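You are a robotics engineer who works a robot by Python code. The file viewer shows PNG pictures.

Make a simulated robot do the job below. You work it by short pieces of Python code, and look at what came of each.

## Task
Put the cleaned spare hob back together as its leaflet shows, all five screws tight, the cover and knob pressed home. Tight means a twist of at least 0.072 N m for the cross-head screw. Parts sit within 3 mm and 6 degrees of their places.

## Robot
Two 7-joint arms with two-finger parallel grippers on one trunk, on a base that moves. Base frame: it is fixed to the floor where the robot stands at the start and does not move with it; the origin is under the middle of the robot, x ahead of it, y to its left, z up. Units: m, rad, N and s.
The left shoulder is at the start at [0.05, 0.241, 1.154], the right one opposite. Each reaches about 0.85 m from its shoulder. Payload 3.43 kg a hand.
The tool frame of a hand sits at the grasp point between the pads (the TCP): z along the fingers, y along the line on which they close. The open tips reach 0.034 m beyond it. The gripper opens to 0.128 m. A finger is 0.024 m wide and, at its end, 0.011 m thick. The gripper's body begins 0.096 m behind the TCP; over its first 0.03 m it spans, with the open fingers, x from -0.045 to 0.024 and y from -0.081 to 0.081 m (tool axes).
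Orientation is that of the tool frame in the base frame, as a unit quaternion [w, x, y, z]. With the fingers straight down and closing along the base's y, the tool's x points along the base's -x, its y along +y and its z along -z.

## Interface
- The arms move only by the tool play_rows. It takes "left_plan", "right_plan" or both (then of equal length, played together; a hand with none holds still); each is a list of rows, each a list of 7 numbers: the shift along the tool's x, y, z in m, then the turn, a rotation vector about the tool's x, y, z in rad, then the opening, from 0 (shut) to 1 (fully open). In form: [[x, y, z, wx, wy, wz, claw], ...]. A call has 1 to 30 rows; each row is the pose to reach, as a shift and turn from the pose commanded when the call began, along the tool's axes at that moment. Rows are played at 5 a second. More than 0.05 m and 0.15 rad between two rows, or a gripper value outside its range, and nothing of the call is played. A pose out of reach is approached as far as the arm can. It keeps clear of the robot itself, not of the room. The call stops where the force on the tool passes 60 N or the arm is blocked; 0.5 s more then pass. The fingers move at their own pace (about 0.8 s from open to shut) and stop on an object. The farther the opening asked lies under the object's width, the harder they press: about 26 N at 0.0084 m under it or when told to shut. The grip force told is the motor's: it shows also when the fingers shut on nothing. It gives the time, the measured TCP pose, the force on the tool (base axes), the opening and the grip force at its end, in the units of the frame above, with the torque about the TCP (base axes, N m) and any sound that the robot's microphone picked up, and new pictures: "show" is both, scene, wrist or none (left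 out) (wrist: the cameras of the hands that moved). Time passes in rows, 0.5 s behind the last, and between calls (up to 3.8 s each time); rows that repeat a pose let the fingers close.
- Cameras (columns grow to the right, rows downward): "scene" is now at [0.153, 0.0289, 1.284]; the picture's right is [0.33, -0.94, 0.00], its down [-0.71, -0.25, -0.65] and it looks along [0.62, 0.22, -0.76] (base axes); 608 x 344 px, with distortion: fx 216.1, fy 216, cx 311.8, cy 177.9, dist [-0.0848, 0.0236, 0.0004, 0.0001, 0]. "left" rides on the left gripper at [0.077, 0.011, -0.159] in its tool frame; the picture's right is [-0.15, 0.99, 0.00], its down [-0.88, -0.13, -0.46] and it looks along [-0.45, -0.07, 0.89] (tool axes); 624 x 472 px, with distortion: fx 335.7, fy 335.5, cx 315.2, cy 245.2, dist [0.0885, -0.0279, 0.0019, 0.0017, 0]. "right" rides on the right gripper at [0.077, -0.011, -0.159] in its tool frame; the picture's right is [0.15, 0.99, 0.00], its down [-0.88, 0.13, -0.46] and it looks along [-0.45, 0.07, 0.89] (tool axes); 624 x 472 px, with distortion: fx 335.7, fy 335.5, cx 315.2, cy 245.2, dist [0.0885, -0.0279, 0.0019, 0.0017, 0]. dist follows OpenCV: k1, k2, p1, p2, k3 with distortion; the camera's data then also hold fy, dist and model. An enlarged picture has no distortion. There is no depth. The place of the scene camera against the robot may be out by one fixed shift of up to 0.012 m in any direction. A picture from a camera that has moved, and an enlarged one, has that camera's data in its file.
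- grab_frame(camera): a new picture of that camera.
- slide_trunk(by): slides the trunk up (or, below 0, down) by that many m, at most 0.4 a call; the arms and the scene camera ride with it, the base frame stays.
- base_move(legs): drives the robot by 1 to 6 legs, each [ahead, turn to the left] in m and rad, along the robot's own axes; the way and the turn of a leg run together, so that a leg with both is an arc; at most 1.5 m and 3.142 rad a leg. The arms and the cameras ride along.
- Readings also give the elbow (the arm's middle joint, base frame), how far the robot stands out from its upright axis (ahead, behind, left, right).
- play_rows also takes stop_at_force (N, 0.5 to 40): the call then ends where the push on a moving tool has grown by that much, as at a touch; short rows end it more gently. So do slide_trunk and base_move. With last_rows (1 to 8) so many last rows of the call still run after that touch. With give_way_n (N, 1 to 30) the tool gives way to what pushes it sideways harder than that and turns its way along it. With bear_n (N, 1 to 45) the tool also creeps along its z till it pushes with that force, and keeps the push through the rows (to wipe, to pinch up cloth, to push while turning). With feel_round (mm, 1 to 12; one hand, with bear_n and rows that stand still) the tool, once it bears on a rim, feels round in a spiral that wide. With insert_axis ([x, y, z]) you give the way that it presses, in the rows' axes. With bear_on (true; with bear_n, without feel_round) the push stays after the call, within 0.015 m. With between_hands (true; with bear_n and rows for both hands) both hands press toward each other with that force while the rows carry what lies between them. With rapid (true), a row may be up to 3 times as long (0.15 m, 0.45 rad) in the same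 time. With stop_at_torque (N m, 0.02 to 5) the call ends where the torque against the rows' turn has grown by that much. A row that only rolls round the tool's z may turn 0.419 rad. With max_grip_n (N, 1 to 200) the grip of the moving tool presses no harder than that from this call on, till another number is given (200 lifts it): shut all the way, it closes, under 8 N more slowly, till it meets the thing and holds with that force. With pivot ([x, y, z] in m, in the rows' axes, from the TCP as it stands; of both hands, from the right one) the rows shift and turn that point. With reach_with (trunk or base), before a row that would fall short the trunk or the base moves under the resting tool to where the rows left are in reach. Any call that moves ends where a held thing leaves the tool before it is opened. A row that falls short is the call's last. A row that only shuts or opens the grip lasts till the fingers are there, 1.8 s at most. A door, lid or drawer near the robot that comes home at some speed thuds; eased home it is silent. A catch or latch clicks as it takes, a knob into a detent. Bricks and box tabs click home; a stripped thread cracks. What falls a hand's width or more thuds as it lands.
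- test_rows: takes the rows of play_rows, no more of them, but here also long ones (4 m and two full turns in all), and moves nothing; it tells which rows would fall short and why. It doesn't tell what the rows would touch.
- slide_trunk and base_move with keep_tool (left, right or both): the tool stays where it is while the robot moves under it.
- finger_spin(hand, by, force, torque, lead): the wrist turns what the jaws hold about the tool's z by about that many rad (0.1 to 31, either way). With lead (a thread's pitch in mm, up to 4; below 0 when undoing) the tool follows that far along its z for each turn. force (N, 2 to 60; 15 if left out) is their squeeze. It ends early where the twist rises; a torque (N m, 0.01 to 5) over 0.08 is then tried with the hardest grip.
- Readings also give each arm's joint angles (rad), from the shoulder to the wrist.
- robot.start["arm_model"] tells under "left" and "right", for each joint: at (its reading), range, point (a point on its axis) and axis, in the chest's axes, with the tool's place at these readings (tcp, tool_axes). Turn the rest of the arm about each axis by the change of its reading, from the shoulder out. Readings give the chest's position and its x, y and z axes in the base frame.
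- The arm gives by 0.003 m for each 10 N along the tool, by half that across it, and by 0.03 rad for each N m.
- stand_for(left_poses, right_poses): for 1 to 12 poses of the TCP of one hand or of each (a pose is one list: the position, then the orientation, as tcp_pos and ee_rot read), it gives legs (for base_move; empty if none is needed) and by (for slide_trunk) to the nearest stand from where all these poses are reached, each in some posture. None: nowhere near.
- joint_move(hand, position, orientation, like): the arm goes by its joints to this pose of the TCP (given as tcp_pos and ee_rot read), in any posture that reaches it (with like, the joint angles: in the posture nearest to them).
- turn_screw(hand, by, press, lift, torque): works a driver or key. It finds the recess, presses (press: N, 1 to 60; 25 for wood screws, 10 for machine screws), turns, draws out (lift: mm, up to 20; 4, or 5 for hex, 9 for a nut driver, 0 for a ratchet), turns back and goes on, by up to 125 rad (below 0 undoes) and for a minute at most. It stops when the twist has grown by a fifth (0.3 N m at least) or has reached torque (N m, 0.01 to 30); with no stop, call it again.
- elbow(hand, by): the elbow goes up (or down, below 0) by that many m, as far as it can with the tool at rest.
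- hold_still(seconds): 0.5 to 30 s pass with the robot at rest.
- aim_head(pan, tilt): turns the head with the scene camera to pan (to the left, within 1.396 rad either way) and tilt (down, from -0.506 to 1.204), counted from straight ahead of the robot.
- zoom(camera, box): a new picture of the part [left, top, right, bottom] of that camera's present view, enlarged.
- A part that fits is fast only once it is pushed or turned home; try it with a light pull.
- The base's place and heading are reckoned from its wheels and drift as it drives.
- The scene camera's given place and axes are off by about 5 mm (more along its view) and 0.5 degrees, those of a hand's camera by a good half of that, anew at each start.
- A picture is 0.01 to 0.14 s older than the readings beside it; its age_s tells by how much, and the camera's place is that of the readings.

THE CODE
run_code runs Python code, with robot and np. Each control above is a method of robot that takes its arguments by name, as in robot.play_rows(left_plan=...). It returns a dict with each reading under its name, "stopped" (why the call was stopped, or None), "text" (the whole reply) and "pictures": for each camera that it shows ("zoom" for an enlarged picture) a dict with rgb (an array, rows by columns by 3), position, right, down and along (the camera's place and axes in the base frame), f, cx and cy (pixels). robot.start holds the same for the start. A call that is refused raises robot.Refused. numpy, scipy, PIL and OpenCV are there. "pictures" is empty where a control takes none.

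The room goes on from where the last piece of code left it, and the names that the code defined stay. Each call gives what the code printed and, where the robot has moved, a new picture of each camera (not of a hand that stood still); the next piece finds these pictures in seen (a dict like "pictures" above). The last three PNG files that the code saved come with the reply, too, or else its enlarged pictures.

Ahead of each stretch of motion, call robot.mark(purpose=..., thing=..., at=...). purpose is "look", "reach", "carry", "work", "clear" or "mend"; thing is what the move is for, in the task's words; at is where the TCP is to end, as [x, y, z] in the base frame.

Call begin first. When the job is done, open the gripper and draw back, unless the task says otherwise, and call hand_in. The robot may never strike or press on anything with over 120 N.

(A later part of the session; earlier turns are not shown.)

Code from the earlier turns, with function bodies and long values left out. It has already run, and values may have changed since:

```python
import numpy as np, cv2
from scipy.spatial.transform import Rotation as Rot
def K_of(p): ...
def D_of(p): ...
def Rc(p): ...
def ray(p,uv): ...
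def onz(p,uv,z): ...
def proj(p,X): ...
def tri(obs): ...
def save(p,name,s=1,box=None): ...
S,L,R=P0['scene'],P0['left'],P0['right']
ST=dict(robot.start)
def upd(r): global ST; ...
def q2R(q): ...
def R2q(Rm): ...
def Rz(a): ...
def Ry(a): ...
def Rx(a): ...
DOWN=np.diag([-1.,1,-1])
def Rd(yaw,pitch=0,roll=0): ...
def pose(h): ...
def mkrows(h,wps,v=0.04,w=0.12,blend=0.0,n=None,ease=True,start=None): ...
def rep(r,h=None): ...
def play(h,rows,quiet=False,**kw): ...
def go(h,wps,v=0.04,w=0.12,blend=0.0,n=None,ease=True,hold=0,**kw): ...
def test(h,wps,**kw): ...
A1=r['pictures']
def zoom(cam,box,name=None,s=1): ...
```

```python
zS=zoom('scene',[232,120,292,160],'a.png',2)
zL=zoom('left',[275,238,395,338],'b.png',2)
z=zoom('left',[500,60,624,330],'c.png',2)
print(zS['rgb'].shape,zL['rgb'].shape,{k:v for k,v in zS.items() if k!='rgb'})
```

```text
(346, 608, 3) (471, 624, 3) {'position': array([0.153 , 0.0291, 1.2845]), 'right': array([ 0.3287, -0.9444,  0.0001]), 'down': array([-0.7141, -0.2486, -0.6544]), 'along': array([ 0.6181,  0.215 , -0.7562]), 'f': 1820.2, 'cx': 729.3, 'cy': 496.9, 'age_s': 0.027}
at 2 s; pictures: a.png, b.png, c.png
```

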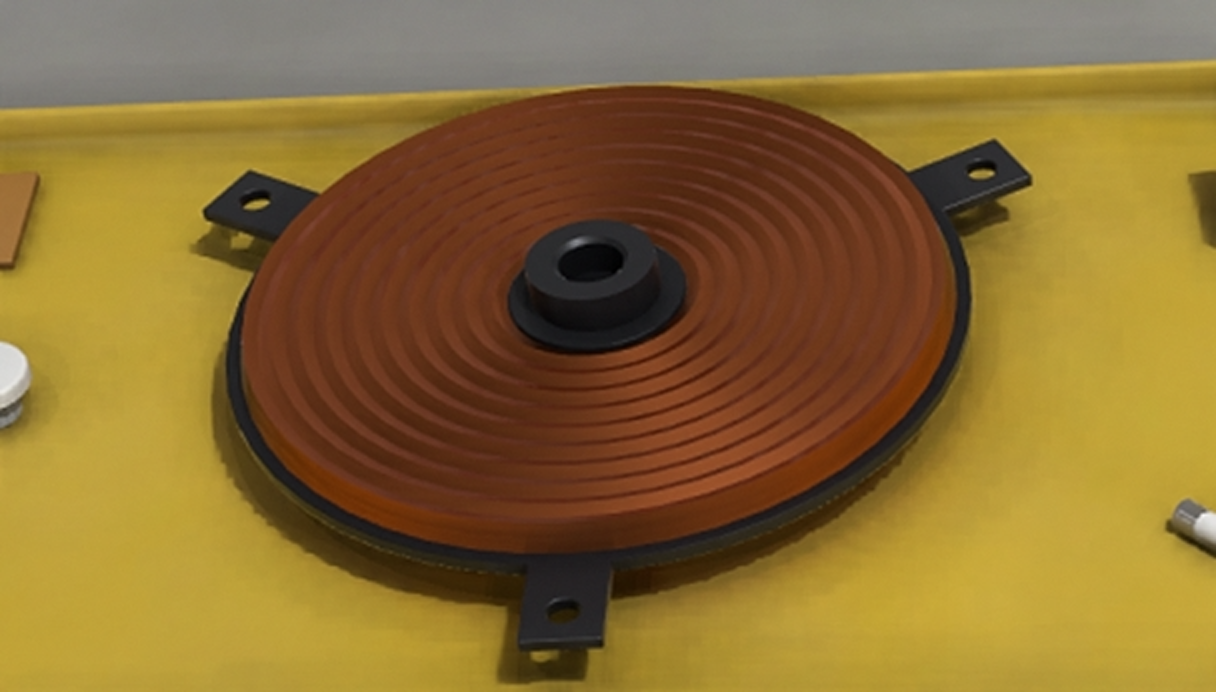

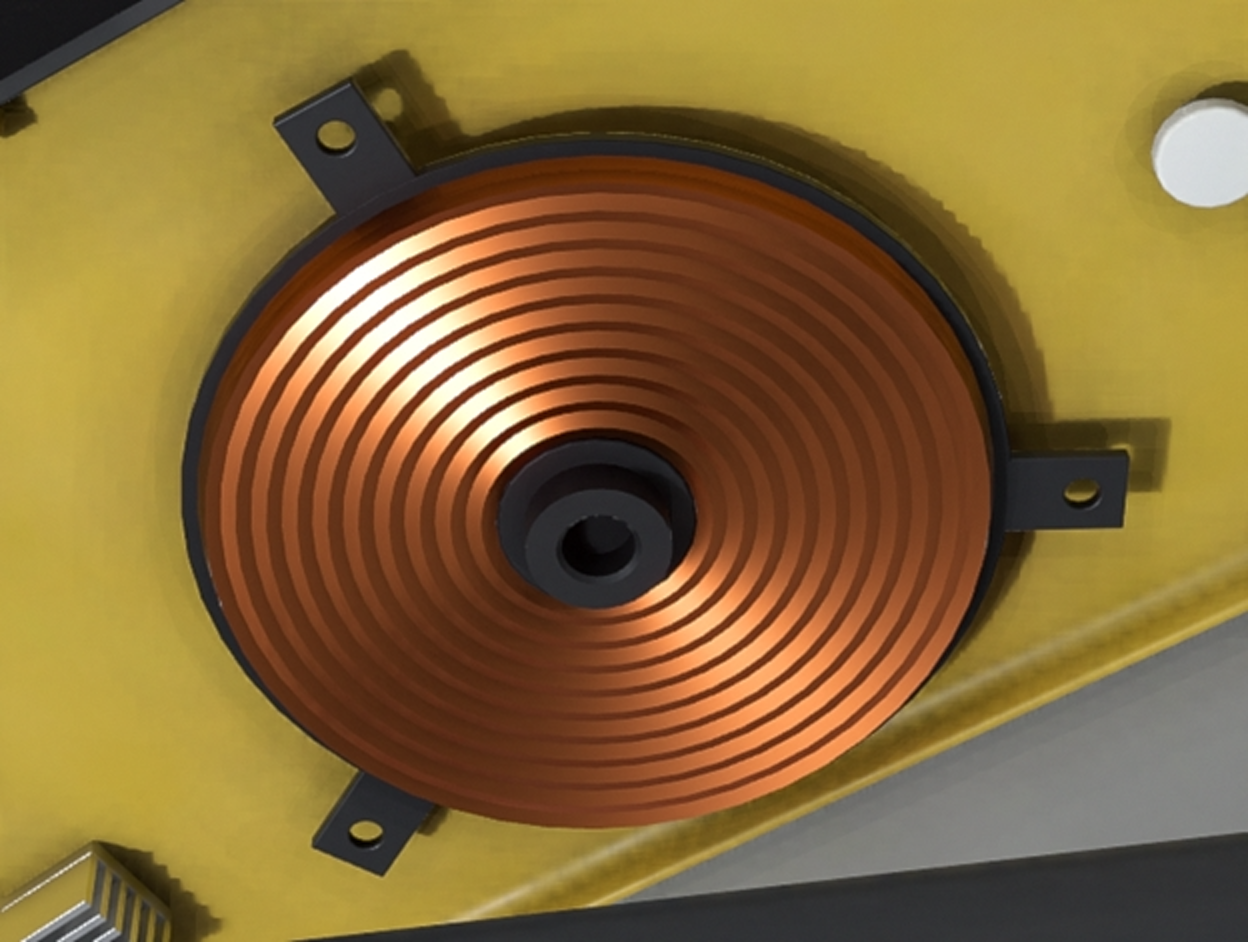

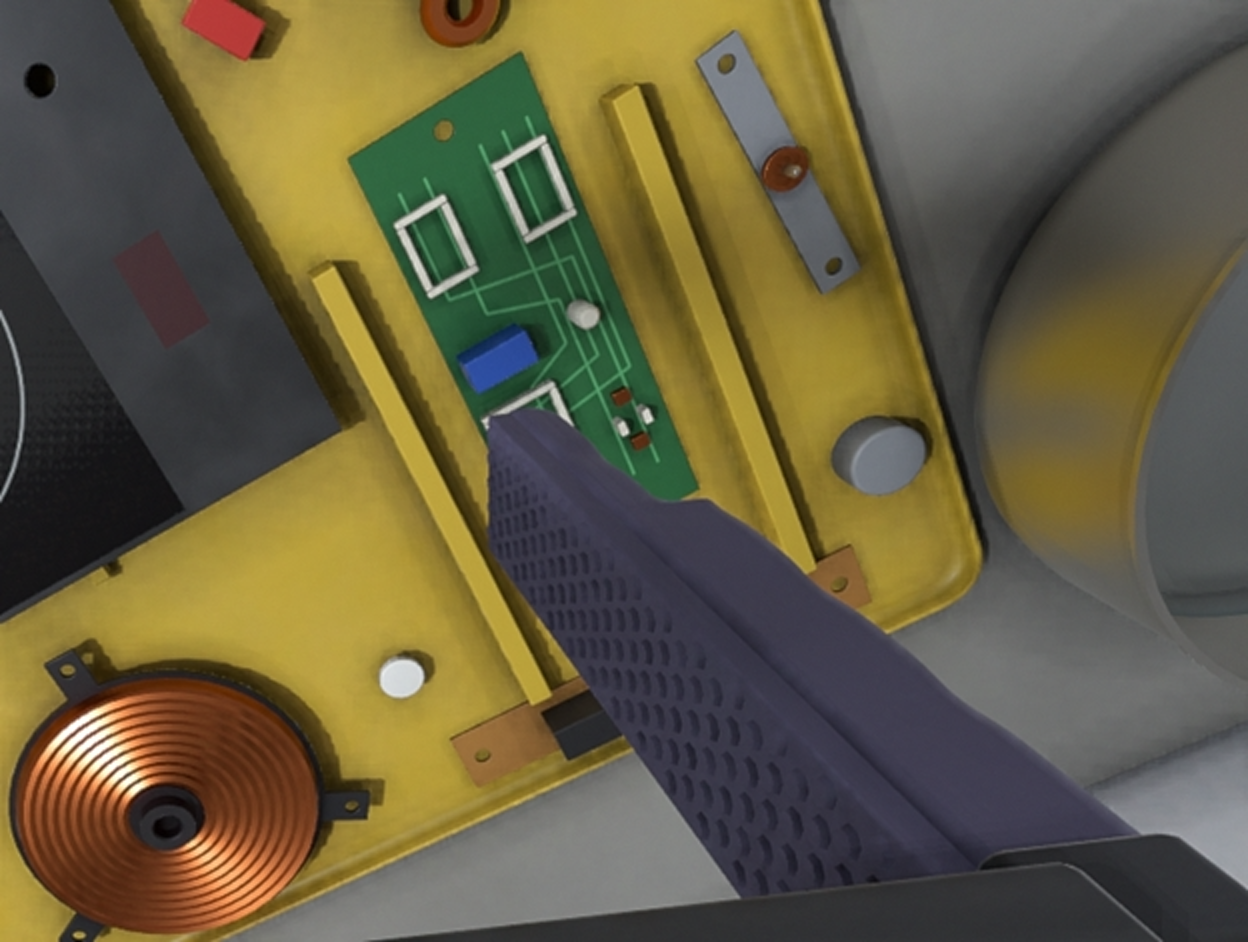

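```python
h2=lambda u,v,s=2:((u+0.5)/s-0.5,(v+0.5)/s-0.5)
for n,a,b in [('left',(256,201),(1081,493)),('right',(982,169),(366,832)),('front',(563,611),(336,136)),('hub',(591,256),(599,547))]:
    print(n,tri([(zS,h2(*a)),(zL,h2(*b))]))
zL2=z
zS2=zoom('scene',[140,115,250,177])
print('disp hole R',tri([(zS2,h2(954,219)),(zL2,h2(483,755))]))
print('disp hole L',tri([(zS2,h2(463,241)),(zL2,h2(839,583))]))
print('bracket far hole',tri([(zS2,h2(190,520)),(zL2,h2(833,265))]))
print('cap top',tri([(zS2,h2(954,313)),(zL2,h2(401,677))]))
print('cover corner',tri([(zS2,h2(766,559)),(zL2,h2(341,430))]))
zS3=zoom('scene',[100,180,210,250])
print('board near hole',tri([(zS3,h2(832,96)),(zL2,h2(443,130))]))
print('bracket near hole',tri([(zS3,h2(552,30)),(zL2,h2(726,62))]))
print('cover hole',tri([(zS3,h2(1131,308)),(zL2,h2(39,80))]))
z=zoom('right',[165,100,425,345],'a.png',2)
zH=z
z=zoom('scene',[360,118,500,218],'b.png',2)
zHS=z
```

```text
left (array([0.6576, 0.4674, 0.8222]), [0.0026, 0.0026])
right (array([0.7141, 0.3283, 0.8246]), [0.0024, 0.0024])
front (array([0.5657, 0.3464, 0.8239]), [0.002, 0.002])
hub (array([0.6459, 0.3806, 0.8381]), [0.002, 0.002])
disp hole R (array([0.6467, 0.5323, 0.8092]), [0.0022, 0.0022])
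disp hole L (array([0.5824, 0.6905, 0.8054]), [0.0014, 0.0014])
bracket far hole (array([0.4418, 0.6703, 0.8058]), [0.0004, 0.0004])
cap top (array([0.5938, 0.4935, 0.8183]), [0.0018, 0.0018])
cover corner (array([0.4727, 0.472 , 0.8267]), [0.0015, 0.0015])
board near hole (array([0.37  , 0.5186, 0.8089]), [0.0003, 0.0003])
bracket near hole (array([0.3624, 0.6216, 0.8073]), [0.0001, 0.0001])
cover hole (array([0.3311, 0.3736, 0.8258]), [0.0002, 0.0002])
at 2 s; pictures: a.png, b.png
```

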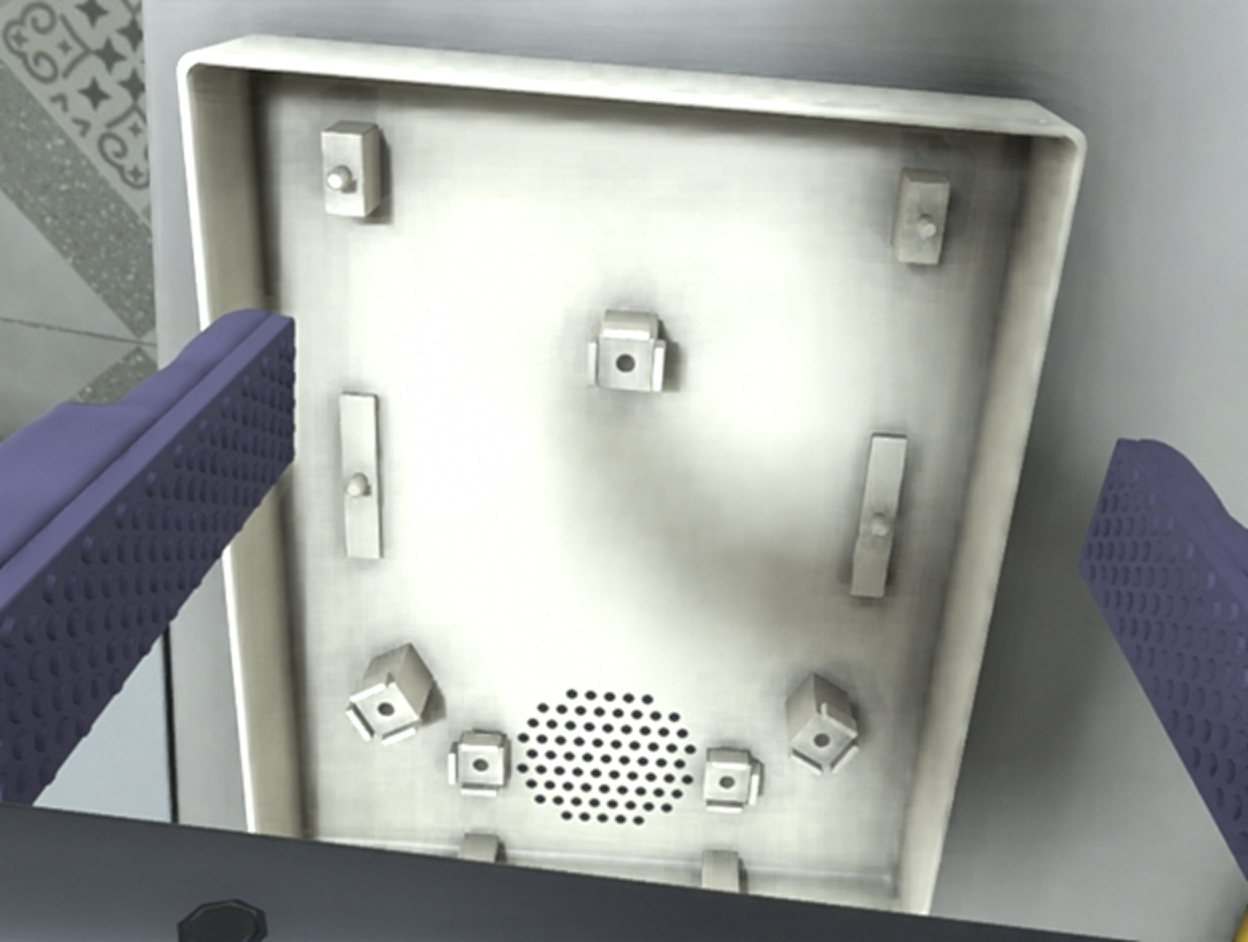

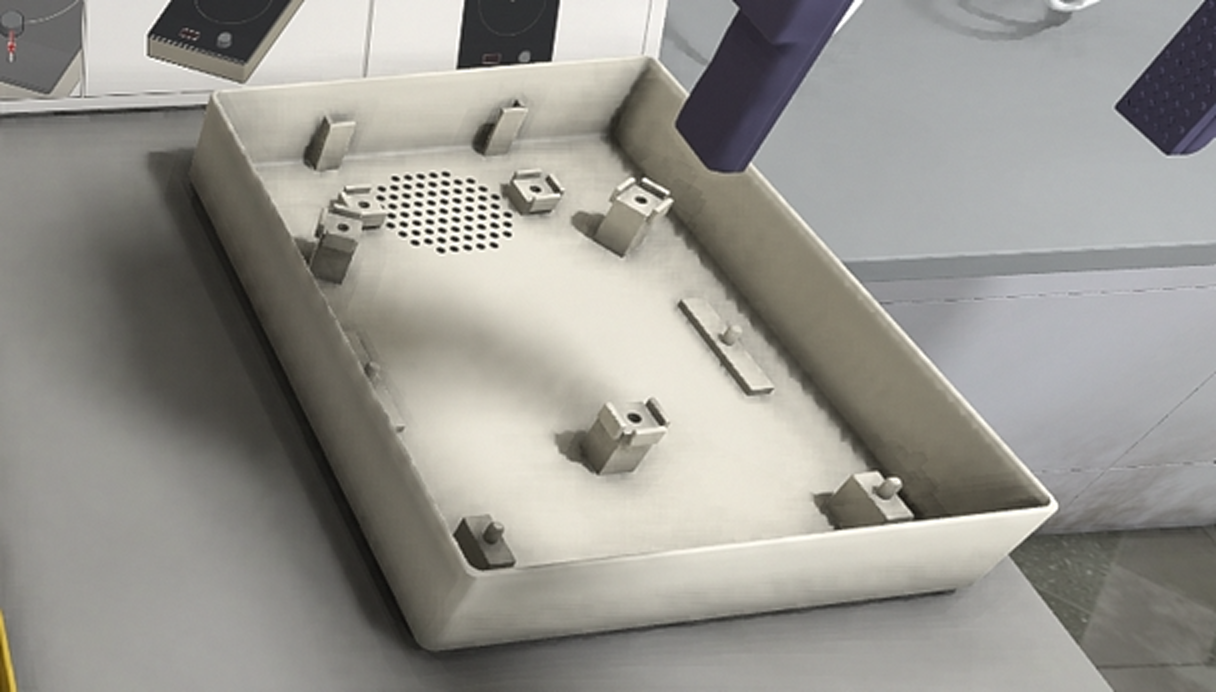

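```python
S1=A1['scene'];R1=A1['right']
save(R,'a.png',3,[180,0,624,200]); save(L,'b.png',3,[0,0,330,200])
for uv in [(240,35),(290,38),(355,50),(405,60),(420,10)]: print('wheel R',onz(R,uv,0.04))
for uv in [(5,10),(60,30),(100,10),(150,12),(195,3)]: print('wheel L',onz(L,uv,0.04))
for uv in [(70,252),(345,238),(505,226)]: print('table edge',onz(S1,uv,0.803))
for uv in [(164,29),(400,62),(620,96)]: print('table edge R',onz(R1,uv,0.803))
z=zoom('scene',[0,200,420,344],'c.png',2)
```

```text
wheel R [ 0.169  -0.2431  0.04  ]
wheel R [ 0.1527 -0.088   0.04  ]
wheel R [0.1544 0.1206 0.04  ]
wheel R [0.1595 0.2853 0.04  ]
wheel R [0.0294 0.2931 0.04  ]
wheel L [ 0.044  -0.4887  0.04  ]
wheel L [ 0.1108 -0.3553  0.04  ]
wheel L [ 0.0784 -0.2145  0.04  ]
wheel L [ 0.101  -0.0703  0.04  ]
wheel L [0.097  0.0698 0.04  ]
table edge [0.1317 0.6394 0.803 ]
table edge [0.3932 0.0286 0.803 ]
table edge [ 0.5557 -0.3627  0.803 ]
table edge R [ 0.5604 -0.3805  0.803 ]
table edge R [ 0.4595 -0.1574  0.803 ]
table edge R [0.3696 0.0666 0.803 ]
at 2 s; pictures: a.png, b.png, c.png
```

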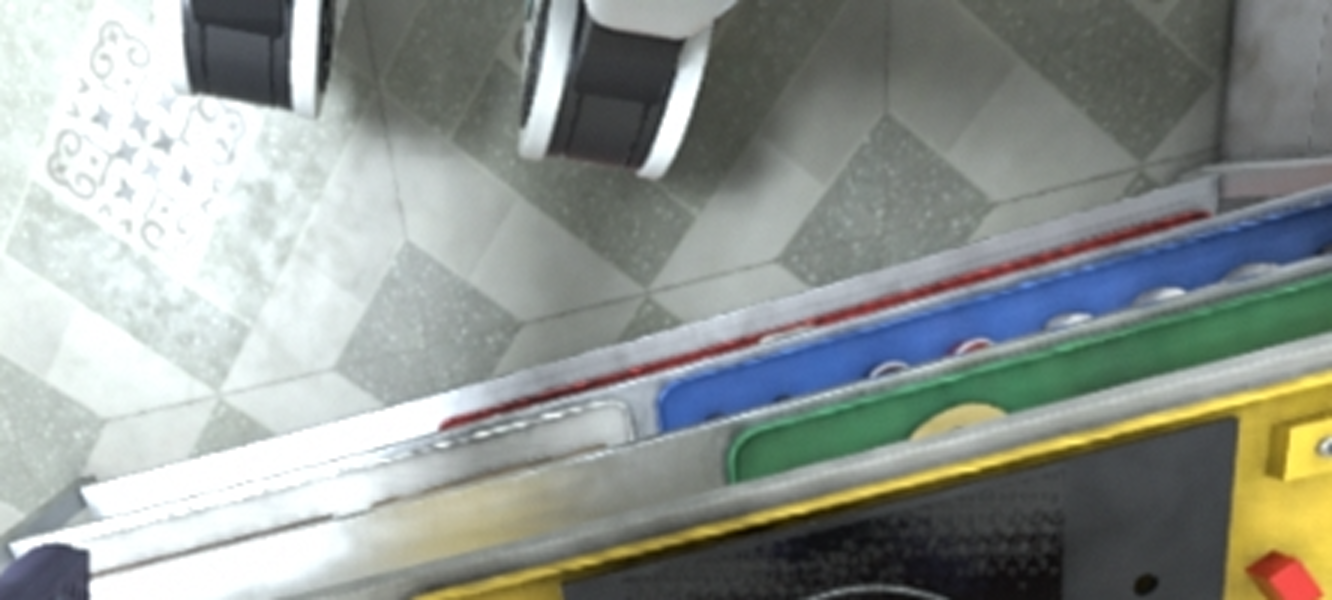

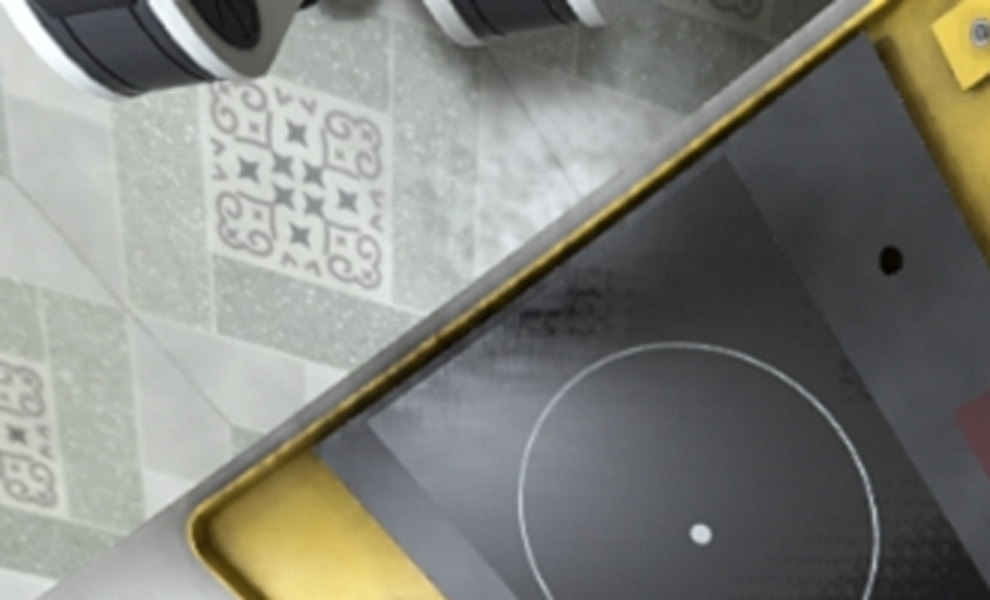

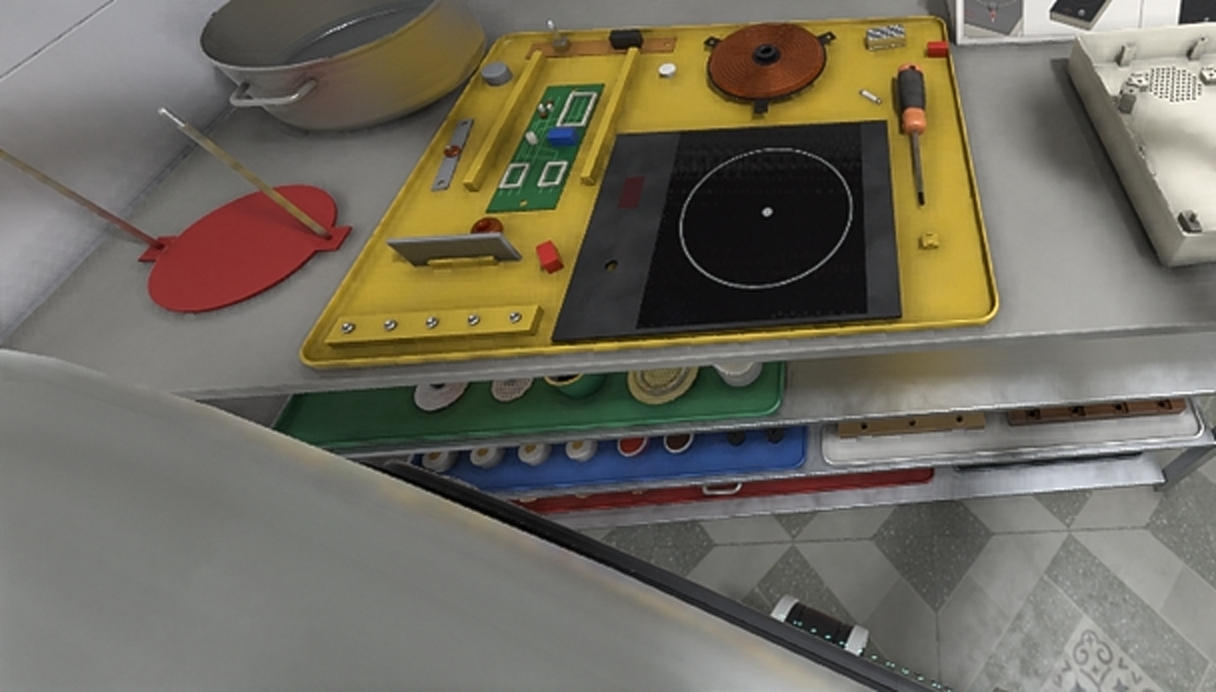

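```python
print(tri([(R,(265,33)),(L,(55,28))]), tri([(R,(378,53)),(L,(172,10))]))
AM=robot.start['arm_model']
def fk(h,q,full=False):
    m=AM[h]; Rm=np.eye(3); t=np.zeros(3); pts=[];axs=[]
    for i in range(7):
        a=np.array(m['axis'][i]);a=a/np.linalg.norm(a);p=np.array(m['point'][i])
        pts.append(Rm@p+t);axs.append(Rm@a)
        Q=Rot.from_rotvec(a*(q[i]-m['at'][i])).as_matrix()
        t=Rm@(p-Q@p)+t; Rm=Rm@Q
    p=Rm@np.array(m['tcp'])+t; Rt=Rm@np.array(m['tool_axes']).T
    return (p,Rt,np.array(pts),np.array(axs)) if full else (p,Rt)
print(fk('right',ST['right_joint angles']),pose('right'),ST['chest position'],ST['right_joint angles'])
for h in ['left','right']:
    print(h,fk(h,np.zeros(7),True))
```

```text
(array([ 0.1768, -0.1085,  0.4655]), [0.0006, 0.0006]) (array([0.1768, 0.1313, 0.4627]), [0.0009, 0.0009])
(array([ 0.5789, -0.1901, -0.0964]), array([[-0.9235, -0.3835, -0.0036],
       [-0.3835,  0.9235,  0.0011],
       [ 0.0029,  0.0024, -1.    ]])) (array([ 0.5789, -0.1896,  1.0583]), array([[-0.9232, -0.3843, -0.0024],
       [-0.3843,  0.9232,  0.0016],
       [ 0.0016,  0.0024, -1.    ]])) [0.0002, -0.0001, 1.1534] [1.831, 0.415, -1.576, 1.033, -1.412, 1.78, -2.901]
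left (array([ 0.05 ,  0.241, -0.846]), array([[-1.    ,  0.0001, -0.0001],
       [ 0.0001,  1.    , -0.    ],
       [ 0.0001, -0.    , -1.    ]]), array([[ 0.05  ,  0.1767,  0.    ],
       [ 0.05  ,  0.2411,  0.    ],
       [ 0.05  ,  0.241 , -0.093 ],
       [ 0.0701,  0.2411, -0.31  ],
       [ 0.05  ,  0.2411, -0.4059],
       [ 0.05  ,  0.241 , -0.61  ],
       [ 0.05  ,  0.241 , -0.665 ]]), array([[ 0.    , -1.    ,  0.    ],
       [ 1.    ,  0.    ,  0.    ],
       [-0.    , -0.    ,  1.    ],
       [-0.0001, -1.    , -0.    ],
       [ 0.0001, -0.    ,  1.    ],
       [-0.0001, -1.    ,  0.    ],
       [ 0.0001,  0.    ,  1.    ]]))
right (array([ 0.0502, -0.2411, -0.8459]), array([[-1.    , -0.0001,  0.    ],
       [-0.0001,  1.    , -0.    ],
       [-0.    , -0.    , -1.    ]]), array([[ 0.05  , -0.1768,  0.    ],
       [ 0.05  , -0.2412,  0.    ],
       [ 0.05  , -0.2412, -0.093 ],
       [ 0.0701, -0.2412, -0.31  ],
       [ 0.0501, -0.2412, -0.4059],
       [ 0.0502, -0.2411, -0.6099],
       [ 0.0502, -0.2411, -0.6649]]), array([[ 0.    , -1.    ,  0.    ],
       [-1.    ,  0.    , -0.0001],
       [ 0.    ,  0.    , -1.    ],
       [-0.    , -1.    , -0.    ],
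       [ 0.    , -0.    , -1.    ],
       [ 0.0001, -1.    ,  0.    ],
       [ 0.    , -0.    , -1.    ]]))
at 2 s; pictures: none, as the robot has not moved
```

```python
TH=0.40
T=lambda X: Rz(-TH)@np.array(X,float)
Hf={'post_front':((626,362),(634,417)),'post_R':((386,709),(640,200)),'post_L':((821,739),(343,228)),
    'brk_R':((481,764),(536,189)),'brk_L':((727,781),(364,204)),
    'pinD_R':((339,180),(894,483)),'pinD_L':((927,229),(495,527)),'pinM_R':((356,487),(734,330)),'pinM_L':((880,525),(373,368)),
    'rim_FR':((184,62),(1057,505)),'rim_FL':((1081,137),(473,574))}
for k,(a,b) in Hf.items():
    X,e=tri([(zH,h2(*a)),(zHS,h2(*b))]); print(k,T(X),e)
for n,uv in [('rim_BL',(214,93)),('rim_BR',(652,57))]: print(n,T(onz(zHS,h2(*uv),0.855)))
for n,uv in [('foot_FL',(428,649)),('foot_BL',(190,178))]: print(n,T(onz(zHS,h2(*uv),0.803)))
# pot and rods
print('rod foot',T(onz(S,(108,200),0.81)), 'rod2',T(onz(S,(58,203),0.81)))
for z_ in (0.95,1.0,1.05): print('rod top',z_,T(onz(S,(58,158),z_)))
for z_ in (0.90,0.93,0.96): print('pot rim',z_,T(onz(S,(151,108),z_)),T(onz(L,(606,215),z_)))
print('pot side',T(onz(L,(567,200),0.83)))
print('leaflet foot',T(onz(S1,(331,133),0.803)),T(onz(S1,(440,128),0.803)))
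for z_ in (1.05,1.1,1.15): print('leaflet top',z_,T(onz(S1,(330,40),z_)),T(onz(S1,(448,39),z_)))
print('wall foot',T(onz(S1,(250,105),0.803)),'left wall',T(onz(S1,(20,222),0.803)))
for n,uv,z_ in [('driver butt',(313.5,141),0.82),('collar',(315,165),0.82),('tip',(318,192),0.81),('heat sink',(303,128),0.82),('capB',(323,132.5),0.822),('fuse',(297,154),0.81),('capA',(184,208),0.822),('toroid',(164,198),0.815),('grille',(151,203),0.845),('screw1',(118,234),0.825),('screw5',(173,231),0.825),('knob',(166,143),0.82)]:
    print(n,T(onz(S1,uv,z_)))
```

```text
post_front [ 0.517  -0.4152  0.8291] [0.004, 0.004]
post_R [ 0.6605 -0.4869  0.8231] [0.0037, 0.0037]
post_L [ 0.6484 -0.3303  0.826 ] [0.0021, 0.0021]
brk_R [ 0.6923 -0.4535  0.806 ] [0.0031, 0.0031]
brk_L [ 0.6854 -0.3589  0.8076] [0.0024, 0.0024]
pinD_R [ 0.4729 -0.5028  0.8329] [0.0044, 0.0044]
pinD_L [ 0.4631 -0.3321  0.8312] [0.0036, 0.0036]
pinM_R [ 0.5801 -0.5012  0.8114] [0.0045, 0.0045]
pinM_L [ 0.5678 -0.3229  0.8126] [0.0029, 0.0029]
rim_FR [ 0.4434 -0.5377  0.8542] [0.0046, 0.0046]
rim_FL [ 0.4283 -0.3011  0.8531] [0.0029, 0.0029]
rim_BL [ 0.7237 -0.279   0.855 ]
rim_BR [ 0.7393 -0.5133  0.855 ]
foot_FL [ 0.4298 -0.2999  0.803 ]
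foot_BL [ 0.7205 -0.277   0.803 ]
rod foot [0.5168 0.5208 0.81  ] rod2 [0.5149 0.6638 0.81  ]
rod top 0.95 [0.5447 0.5576 0.95  ]
rod top 1.0 [0.4859 0.4692 1.    ]
rod top 1.05 [0.4272 0.3808 1.05  ]
pot rim 0.9 [0.8445 0.4872 0.9   ] [0.7701 0.4626 0.9   ]
pot rim 0.93 [0.7904 0.4466 0.93  ] [0.7458 0.4461 0.93  ]
pot rim 0.96 [0.7363 0.406  0.96  ] [0.7215 0.4297 0.96  ]
pot side [0.7758 0.4614 0.83  ]
leaflet foot [ 0.7777 -0.1431  0.803 ] [ 0.7892 -0.5675  0.803 ]
leaflet top 1.05 [ 0.9822 -0.1501  1.05  ] [ 1.0059 -0.5973  1.05  ]
leaflet top 1.1 [ 0.8052 -0.1251  1.1   ] [ 0.8239 -0.4769  1.1   ]
leaflet top 1.15 [ 0.6283 -0.1001  1.15  ] [ 0.6419 -0.3565  1.15  ]
wall foot [0.9955 0.1761 0.803 ] left wall [0.4638 0.728  0.803 ]
driver butt [ 0.716  -0.0753  0.82  ]
collar [ 0.6038 -0.0719  0.82  ]
tip [ 0.5097 -0.0732  0.81  ]
heat sink [ 0.7909 -0.043   0.82  ]
capB [ 0.7576 -0.1113  0.822 ]
fuse [ 0.6666 -0.0187  0.81  ]
capA [0.4702 0.2787 0.822 ]
toroid [0.5112 0.3518 0.815 ]
grille [0.4742 0.3563 0.845 ]
screw1 [0.4008 0.4202 0.825 ]
screw5 [0.4031 0.2835 0.825 ]
knob [0.7456 0.4337 0.82  ]
at 2 s; pictures: none, as the robot has not moved
```

```python
W=lambda X: Rz(TH)@np.array(X,float)
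def PQ(X,yaw,pitch=0): return list(map(float,W(X)))+R2q(Rd(yaw+TH,pitch))
key=[([0.62,0.44,0.84],0),([0.80,0.29,0.85],0),([0.69,-0.455,1.0],0),([0.66,-0.49,1.0],0),([0.72,-0.40,0.88],0),([0.40,0.42,0.86],0),([0.79,-0.04,0.85],0),([0.47,-0.41,0.86],0),([0.50,0.08,0.86],0)]
for h in ['left','right']:
    r=robot.stand_for(**{h+'_poses':[PQ(*k) for k in key]}); print(h,r['text'])
from scipy.optimize import least_squares
for h in AM: 
    AM[h]['_a']=np.array([np.array(a)/np.linalg.norm(a) for a in AM[h]['axis']])
def ik(h,p,Rt,q0,it=60):
    lo,hi=np.array(AM[h]['range']).T; q=np.array(q0,float)
    for _ in range(it):
        pp,RR,pts,axs=fk(h,q,True)
        e=np.r_[p-pp,0.3*Rot.from_matrix(Rt@RR.T).as_rotvec()]
        if np.linalg.norm(e)<2e-4: break
        J=np.vstack([np.cross(axs,pp-pts).T,0.3*axs.T])
        dq=J.T@np.linalg.solve(J@J.T+1e-4*np.eye(6),e); dq*=min(1,0.4/np.abs(dq).max())
        q=np.clip(q+dq,lo+0.03,hi-0.03)
    return q,np.linalg.norm(e)
def chestf(X,Rt,b,zc=1.154):  # table-frame pose -> chest frame for a stand b=(u,v,heading)
    Q=Rz(-b[2]); return Q@(np.array(X)-[b[0],b[1],zc]),Q@Rt
rng=np.random.default_rng(0)
for b in [(0.10,-0.19,-0.8),(0.09,-0.17,-1.0)]:
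    sh=np.array(b[:2])+(Rz(b[2])@[0.05,0.241,0])[:2]; print('stand',b,'shoulder',sh)
    for X,y in key+[([0.745,0.434,0.85],0)]:
        p,Rt=chestf(X,Rd(y),b); best=None
        for k in range(4):
            q,e=ik('left',p,Rt,np.array(AM['left']['at'])+rng.normal(0,0.5,7)*(k>0))
            if best is None or e<best[1]: best=(q,e)
            if e<3e-4: break
        print(X,'d=%.3f'%np.linalg.norm(np.array(X[:2])-sh),best[0].round(2),round(best[1],4))
```

```text
left legs: None
by: None
right legs: None
by: None
stand (0.1, -0.19, -0.8) shoulder [ 0.3077 -0.058 ]
[0.62, 0.44, 0.84] d=0.588 [-0.97  0.99  1.65  0.62  0.9  -1.64 -0.76] 0.0
[0.8, 0.29, 0.85] d=0.603 [-0.02  1.36  0.58  0.38  0.98 -1.57 -0.45] 0.0001
[0.69, -0.455, 1.0] d=0.551 [-1.12  2.54  1.07  1.03  2.04 -1.48  1.27] 0.0931
[0.66, -0.49, 1.0] d=0.557 [-1.12  2.54  1.12  1.04  2.03 -1.48  1.36] 0.1348
[0.72, -0.4, 0.88] d=0.536 [-1.12  2.54  0.7   1.15  2.2  -1.12  1.16] 0.0752
[0.4, 0.42, 0.86] d=0.487 [-1.11  0.29  1.8   1.41  1.06 -1.83 -0.76] 0.0
[0.79, -0.04, 0.85] d=0.483 [ 0.19  1.43 -0.25  1.43  1.45 -1.5   0.69] 0.0
[0.47, -0.41, 0.86] d=0.388 [-1.12  2.54  0.95  1.9   1.76 -1.04  2.1 ] 0.0857
[0.5, 0.08, 0.86] d=0.237 [ 0.86  2.49 -1.66  2.45  1.53 -0.8   0.75] 0.0001
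[0.745, 0.434, 0.85] d=0.658 [ 0.4   1.5   2.48  0.09 -1.29 -1.41 -0.9 ] 0.0487
stand (0.09, -0.17, -1.0) shoulder [ 0.3198 -0.0819]
[0.62, 0.44, 0.84] d=0.602 [ 1.71  2.23 -1.94  0.37  1.78 -1.4  -0.86] 0.0
[0.8, 0.29, 0.85] d=0.607 [-0.74  1.33  1.47  0.2   0.83 -1.53 -0.58] 0.0001
[0.69, -0.455, 1.0] d=0.526 [-0.98  2.52  0.7   1.16  2.21 -1.36  1.26] 0.0
[0.66, -0.49, 1.0] d=0.531 [-1.12  2.54  0.99  1.12  2.04 -1.47  1.39] 0.0015
[0.72, -0.4, 0.88] d=0.511 [-1.05  2.45  0.44  1.28  2.27 -1.03  1.16] 0.0001
[0.4, 0.42, 0.86] d=0.508 [-1.12  0.14  1.94  1.29  1.02 -1.82 -0.86] 0.0062
[0.79, -0.04, 0.85] d=0.472 [ 0.4   1.87 -0.98  1.48  1.94 -1.05  0.61] 0.0001
[0.47, -0.41, 0.86] d=0.361 [-1.07  2.54  0.74  1.99  1.78 -0.95  2.14] 0.0002
[0.5, 0.08, 0.86] d=0.242 [ 0.33  2.54 -1.82  2.44  1.94 -0.21  0.41] 0.0141
[0.745, 0.434, 0.85] d=0.669 [-0.94  1.26  2.54  0.11 -0.22 -1.47 -0.88] 0.0633
at 2 s; pictures: scene
```

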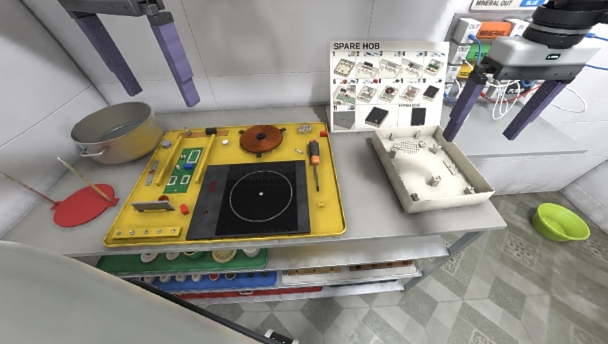

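```python
def wrap(a): return (a+np.pi)%(2*np.pi)-np.pi
def aik(h,p,Rt,nphi=72):
    s=1 if h=='left' else -1
    Sh=np.array([0.05,0.2411*s,0]); Wr=p-Rt[:,2]*0.236; d=Wr-Sh; D=np.linalg.norm(d)
    a=np.hypot(.02,.31);b=np.hypot(.02,.30)
    c=(D*D-a*a-b*b)/(2*a*b)
    if c>0.9999: return []
    q4=np.arccos(c)+np.arctan(.02/.31)+np.arctan(.02/.30)
    E=np.array([.02,0,-.31]); w0=E+Ry(-q4)@np.array([-.02,0,-.30])
    ax=np.cross(w0,d); ang=np.arctan2(np.linalg.norm(ax),w0@d); R0=Rot.from_rotvec(ax/np.linalg.norm(ax)*ang).as_matrix()
    lo,hi=np.array(AM[h]['range']).T; out=[]
    phis=np.linspace(0,2*np.pi,nphi,endpoint=False)
    Ra=Rot.from_rotvec(np.outer(phis,d/D))*Rot.from_matrix(R0)
    e1=Ra.as_euler('YXZ'); Rw=(Ra*Rot.from_matrix(Ry(-q4))).inv()*Rot.from_matrix(Rt@DOWN.T); e2=Rw.as_euler('ZYZ'); El=Ra.apply(E)+Sh
    for i in range(nphi):
        for f in (0,1):
            A=e1[i] if f==0 else np.array([e1[i][0]+np.pi,np.pi-e1[i][1],e1[i][2]+np.pi])
            for g in (0,1):
                B=e2[i] if g==0 else np.array([e2[i][0]+np.pi,-e2[i][1],e2[i][2]+np.pi])
                q=wrap(np.array([-A[0],s*A[1],s*A[2],q4,s*B[0],-B[1],s*B[2]]))
                m=min((q-lo).min(),(hi-q).min())
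                if m>0: out.append((m,q,El[i]))
    return out
p,Rt=fk('left',AM['left']['at']); o=aik('left',p,Rt,360); print(min(o,key=lambda x:np.abs(x[1]-AM['left']['at']).max())[1],AM['left']['at'])
p,Rt=fk('right',AM['right']['at']); o=aik('right',p,Rt,360); print(min(o,key=lambda x:np.abs(x[1]-AM['right']['at']).max())[1],AM['right']['at'])
items=[('grille',[0.474,0.356,0.87]),('bracket',[0.62,0.44,0.84]),('screw1',[0.40,0.42,0.86]),('screw5',[0.40,0.28,0.86]),('toroid',[0.51,0.35,0.84]),('board',[0.62,0.33,0.84]),('disp',[0.80,0.29,0.85]),('cap',[0.738,0.228,0.85]),('coil',[0.742,0.10,0.86]),('sink',[0.79,-0.04,0.85]),('coverF',[0.40,0.08,0.86]),('mid',[0.58,-0.1,0.97]),('Hfront',[0.46,-0.40,0.87]),('Hback',[0.72,-0.40,0.88]),('drvR',[0.66,-0.49,1.0]),('drvB',[0.69,-0.455,0.98]),('drvF',[0.517,-0.415,1.0])]
def survey(h,b,zc=1.154,yaw=0):
    s=1 if h=='left' else -1
    sh=np.array(b[:2])+(Rz(b[2])@[0.05,0.241*s,0])[:2]; print(h,'stand',b,'shoulder',sh)
    for n,X in items:
        o=aik(h,*chestf(X,Rd(yaw),b,zc)); t=''
        for fam in (0,1):
            oo=[x for x in o if (x[1][1]>np.pi/2)==fam]
            if oo:
                x=max(oo,key=lambda x:x[0]); t+=' | fam%d m=%.2f q=%s ez=%.2f'%(fam,x[0],x[1].round(1),x[2][2])
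        print('%8s d=%.3f'%(n,np.linalg.norm(np.array(X[:2])-sh)),t)
survey('left',(0.09,-0.19,-0.95)); survey('right',(0.09,0.02,0.85))
```

```text
[-0.2339  2.2095  0.4817  1.6979  2.2103 -1.6521  0.3872] [-0.23824, 2.2047, 0.49009, 1.69803, 2.20592, -1.65649, 0.3906]
[ 1.8542  0.0953 -1.1078  1.7353 -1.1797  1.9833 -1.3515] [1.85389, 0.09495, -1.10741, 1.73521, -1.17984, 1.98374, -1.35123]
left stand (0.09, -0.19, -0.95) shoulder [ 0.3151 -0.0905]
  grille d=0.474  | fam0 m=0.68 q=[ 2.3  1.4  1.1  1.5 -1.7 -1.3 -2. ] ez=0.02 | fam1 m=0.30 q=[-0.9  1.7 -2.   1.5 -1.7 -1.3 -2. ] ez=0.02
 bracket d=0.612 
  screw1 d=0.517  | fam0 m=0.21 q=[-0.8  1.3 -2.4  1.2 -1.4 -1.6 -2. ] ez=-0.05 | fam1 m=0.61 q=[ 1.7  1.8  1.7  1.2 -1.6 -1.4 -2. ] ez=-0.01
  screw5 d=0.380  | fam0 m=0.60 q=[ 2.3  1.3  1.1  1.9 -1.6 -1.2 -2.3] ez=0.04 | fam1 m=0.37 q=[-0.6  1.8 -2.2  1.9 -1.7 -1.2 -2.3] ez=0.06
  toroid d=0.482  | fam0 m=0.75 q=[ 2.2  1.4  1.3  1.4 -1.7 -1.2 -1.9] ez=0.02 | fam1 m=0.47 q=[-0.6  1.7 -2.1  1.4 -1.8 -1.2 -1.9] ez=0.04
   board d=0.519  | fam0 m=0.83 q=[ 2.1  1.3  1.5  1.2 -1.9 -1.2 -1.5] ez=0.03 | fam1 m=0.59 q=[-0.4  1.8 -2.   1.2 -2.1 -1.  -1.5] ez=0.06
    disp d=0.616 
     cap d=0.529  | fam0 m=0.81 q=[2.2 1.1 1.7 1.2 1.  1.1 2. ] ez=0.06 | fam1 m=0.56 q=[-0.2  2.  -1.6  1.2  0.3  0.9  2.3] ez=0.11
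    coil d=0.467  | fam0 m=0.76 q=[ 1.8  0.7  1.8  1.5 -1.8 -1.2 -1.2] ez=0.04 | fam1 m=0.49 q=[ 1.   2.1 -1.6  1.5  1.9 -1.1  0.3] ez=0.08
    sink d=0.478  | fam0 m=0.71 q=[ 1.7  0.4  1.9  1.5 -1.7 -1.3 -0.8] ez=0.02 | fam1 m=0.79 q=[ 0.7  1.8 -1.2  1.5  1.8 -1.2  0.6] ez=0.04
  coverF d=0.190 
     mid d=0.265  | fam0 m=0.16 q=[ 2.8  0.   2.1  2.4 -2.6 -0.6 -0.4] ez=0.29 | fam1 m=0.16 q=[ 1.9  2.  -1.5  2.4  1.7 -1.9  1.3] ez=-0.03
  Hfront d=0.342  | fam0 m=0.44 q=[ 1.4  0.8 -1.5  2.1  1.4 -1.6  2.2] ez=-0.04 | fam1 m=0.05 q=[-1.1  2.5  0.8  2.1  1.7 -1.   2.2] ez=0.10
   Hback d=0.510  | fam0 m=0.64 q=[ 1.7  0.9 -1.9  1.3  1.7 -1.4  1.3] ez=0.02 | fam1 m=0.09 q=[-1.1  2.5  0.5  1.3  2.3 -1.   1.1] ez=0.11
    drvR d=0.528  | fam0 m=0.50 q=[ 2.   0.6 -2.1  1.1  2.  -1.5  1.4] ez=0.10
    drvB d=0.523  | fam0 m=0.50 q=[ 2.   0.7 -2.1  1.2  1.9 -1.5  1.3] ez=0.08 | fam1 m=0.07 q=[-1.1  2.5  0.9  1.2  2.1 -1.4  1.3] ez=0.11
    drvF d=0.382  | fam0 m=0.53 q=[ 2.2  0.8 -2.   1.9  1.9 -1.4  1.9] ez=0.12 | fam1 m=0.19 q=[-0.9  2.4  1.   1.9  2.  -1.4  1.9] ez=0.14
right stand (0.09, 0.02, 0.85) shoulder [ 0.3041 -0.1015]
  grille d=0.488  | fam0 m=0.67 q=[ 1.7  0.3 -1.9  1.4  1.7 -1.3  1.9] ez=0.02
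 bracket d=0.627 
  screw1 d=0.530  | fam0 m=0.43 q=[ 1.4  0.  -1.6  1.2  1.5 -1.5  2. ] ez=-0.04
  screw5 d=0.393  | fam0 m=0.66 q=[ 1.7  0.4 -1.9  1.9  1.6 -1.3  2.3] ez=0.02
  toroid d=0.496  | fam0 m=0.68 q=[ 1.6  0.4 -1.8  1.3 -1.5  1.3 -1.3] ez=-0.01
   board d=0.535  | fam0 m=0.67 q=[ 1.6  0.4 -1.8  1.1 -1.5  1.3 -1.6] ez=-0.01
    disp d=0.632 
     cap d=0.545  | fam0 m=0.65 q=[ 1.6  0.7 -1.8  1.  -1.4  1.4 -2. ] ez=-0.01
    coil d=0.482  | fam0 m=0.66 q=[ 1.7  1.1 -1.9  1.4  1.7 -1.3  1.2] ez=0.01 | fam1 m=0.19 q=[-1.   2.4  0.3  1.4  2.3 -0.9  1. ] ez=0.12
    sink d=0.490  | fam0 m=0.63 q=[ 1.4  1.4 -1.6  1.4 -1.6  1.4 -2.3] ez=-0.01 | fam1 m=0.39 q=[-0.8  2.1 -0.   1.4  2.3 -0.9  0.7] ez=0.11
  coverF d=0.205 
     mid d=0.276  | fam0 m=0.19 q=[ 2.4 -0.2  2.   2.3 -2.2 -0.9 -0.9] ez=0.23 | fam1 m=0.19 q=[ 0.5  2.3 -0.7  2.3  2.  -1.1  1. ] ez=0.19
  Hfront d=0.337  | fam0 m=0.42 q=[ 1.4  0.9  1.8  2.1 -1.4 -1.6 -2.2] ez=-0.04 | fam1 m=0.35 q=[-0.8  2.2 -1.8  2.1 -1.8 -0.9 -2.1] ez=0.12
   Hback d=0.512  | fam0 m=0.81 q=[ 2.   0.9  1.8  1.3 -2.  -1.2 -1.2] ez=0.07 | fam1 m=0.49 q=[ 0.9  2.1 -1.6  1.3  2.1 -1.1 -0.1] ez=0.08
    drvR d=0.527  | fam0 m=0.56 q=[2.3 1.  1.2 1.2 1.1 1.4 1.8] ez=0.11 | fam1 m=0.41 q=[-0.7  2.2 -1.9  1.2 -2.1 -1.4 -1.3] ez=0.12
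    drvB d=0.523  | fam0 m=0.64 q=[2.3 0.9 1.4 1.2 1.  1.4 1.9] ez=0.11 | fam1 m=0.37 q=[ 1.3  2.2 -1.4  1.2  1.7 -1.6 -0.1] ez=0.04
    drvF d=0.379  | fam0 m=0.61 q=[ 2.3  0.7  1.2  1.9 -2.  -1.3 -1.8] ez=0.15 | fam1 m=0.19 q=[-1.   2.4 -2.   1.9 -2.  -1.4 -1.9] ez=0.13
at 2 s; pictures: none, as the robot has not moved
```

```python
def legs2stand(legs):
    x,y,hd=ST['robot x, y, heading']
    for s,t in legs:
        c=s if abs(t)<1e-6 else s*np.sin(t/2)/(t/2); x+=c*np.cos(hd+t/2); y+=c*np.sin(hd+t/2); hd+=t
    p=T([x,y,0]); return round(p[0],3),round(p[1],3),round(hd-TH,3)
for nm,ks in [('N',[([0.62,0.44,0.84],0),([0.80,0.29,0.85],0)]),('N2',[([0.745,0.434,0.85],0),([0.80,0.29,0.85],0)]),
              ('M',[([0.62,0.33,0.84],0),([0.738,0.228,0.85],0),([0.66,-0.49,1.0],0),([0.72,-0.40,0.88],0),([0.40,0.42,0.86],0),([0.47,-0.41,0.86],0)]),
              ('far',[([0.90,0.0,0.85],0)]),('far2',[([0.95,0.0,0.85],0)])]:
    r=robot.stand_for(right_poses=[PQ(*k) for k in ks]); print(nm,r['legs'],r['by'],legs2stand(r['legs']) if r['legs'] is not None else None)
zf1=zoom('right',[160,160,250,260],'a.png',2)
zf2=zoom('right',[385,195,475,295],'b.png',2)
z=zoom('scene',[285,125,345,200],'c.png',2); zD=z
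```

```text
N [[0.0, -1.571], [-0.15, 0.0], [0.0, 3.142]] 0.0 (np.float64(0.055), np.float64(0.14), 1.172)
N2 [[0.0, -1.571], [-0.15, 0.0], [0.0, 3.142]] 0.0 (np.float64(0.055), np.float64(0.14), 1.172)
M [[0.075, 0.0], [0.0, 1.571]] 0.0 (np.float64(0.066), np.float64(-0.028), 1.172)
far None None None
far2 None None None
at 2 s; pictures: scene, a.png, b.png, c.png
```

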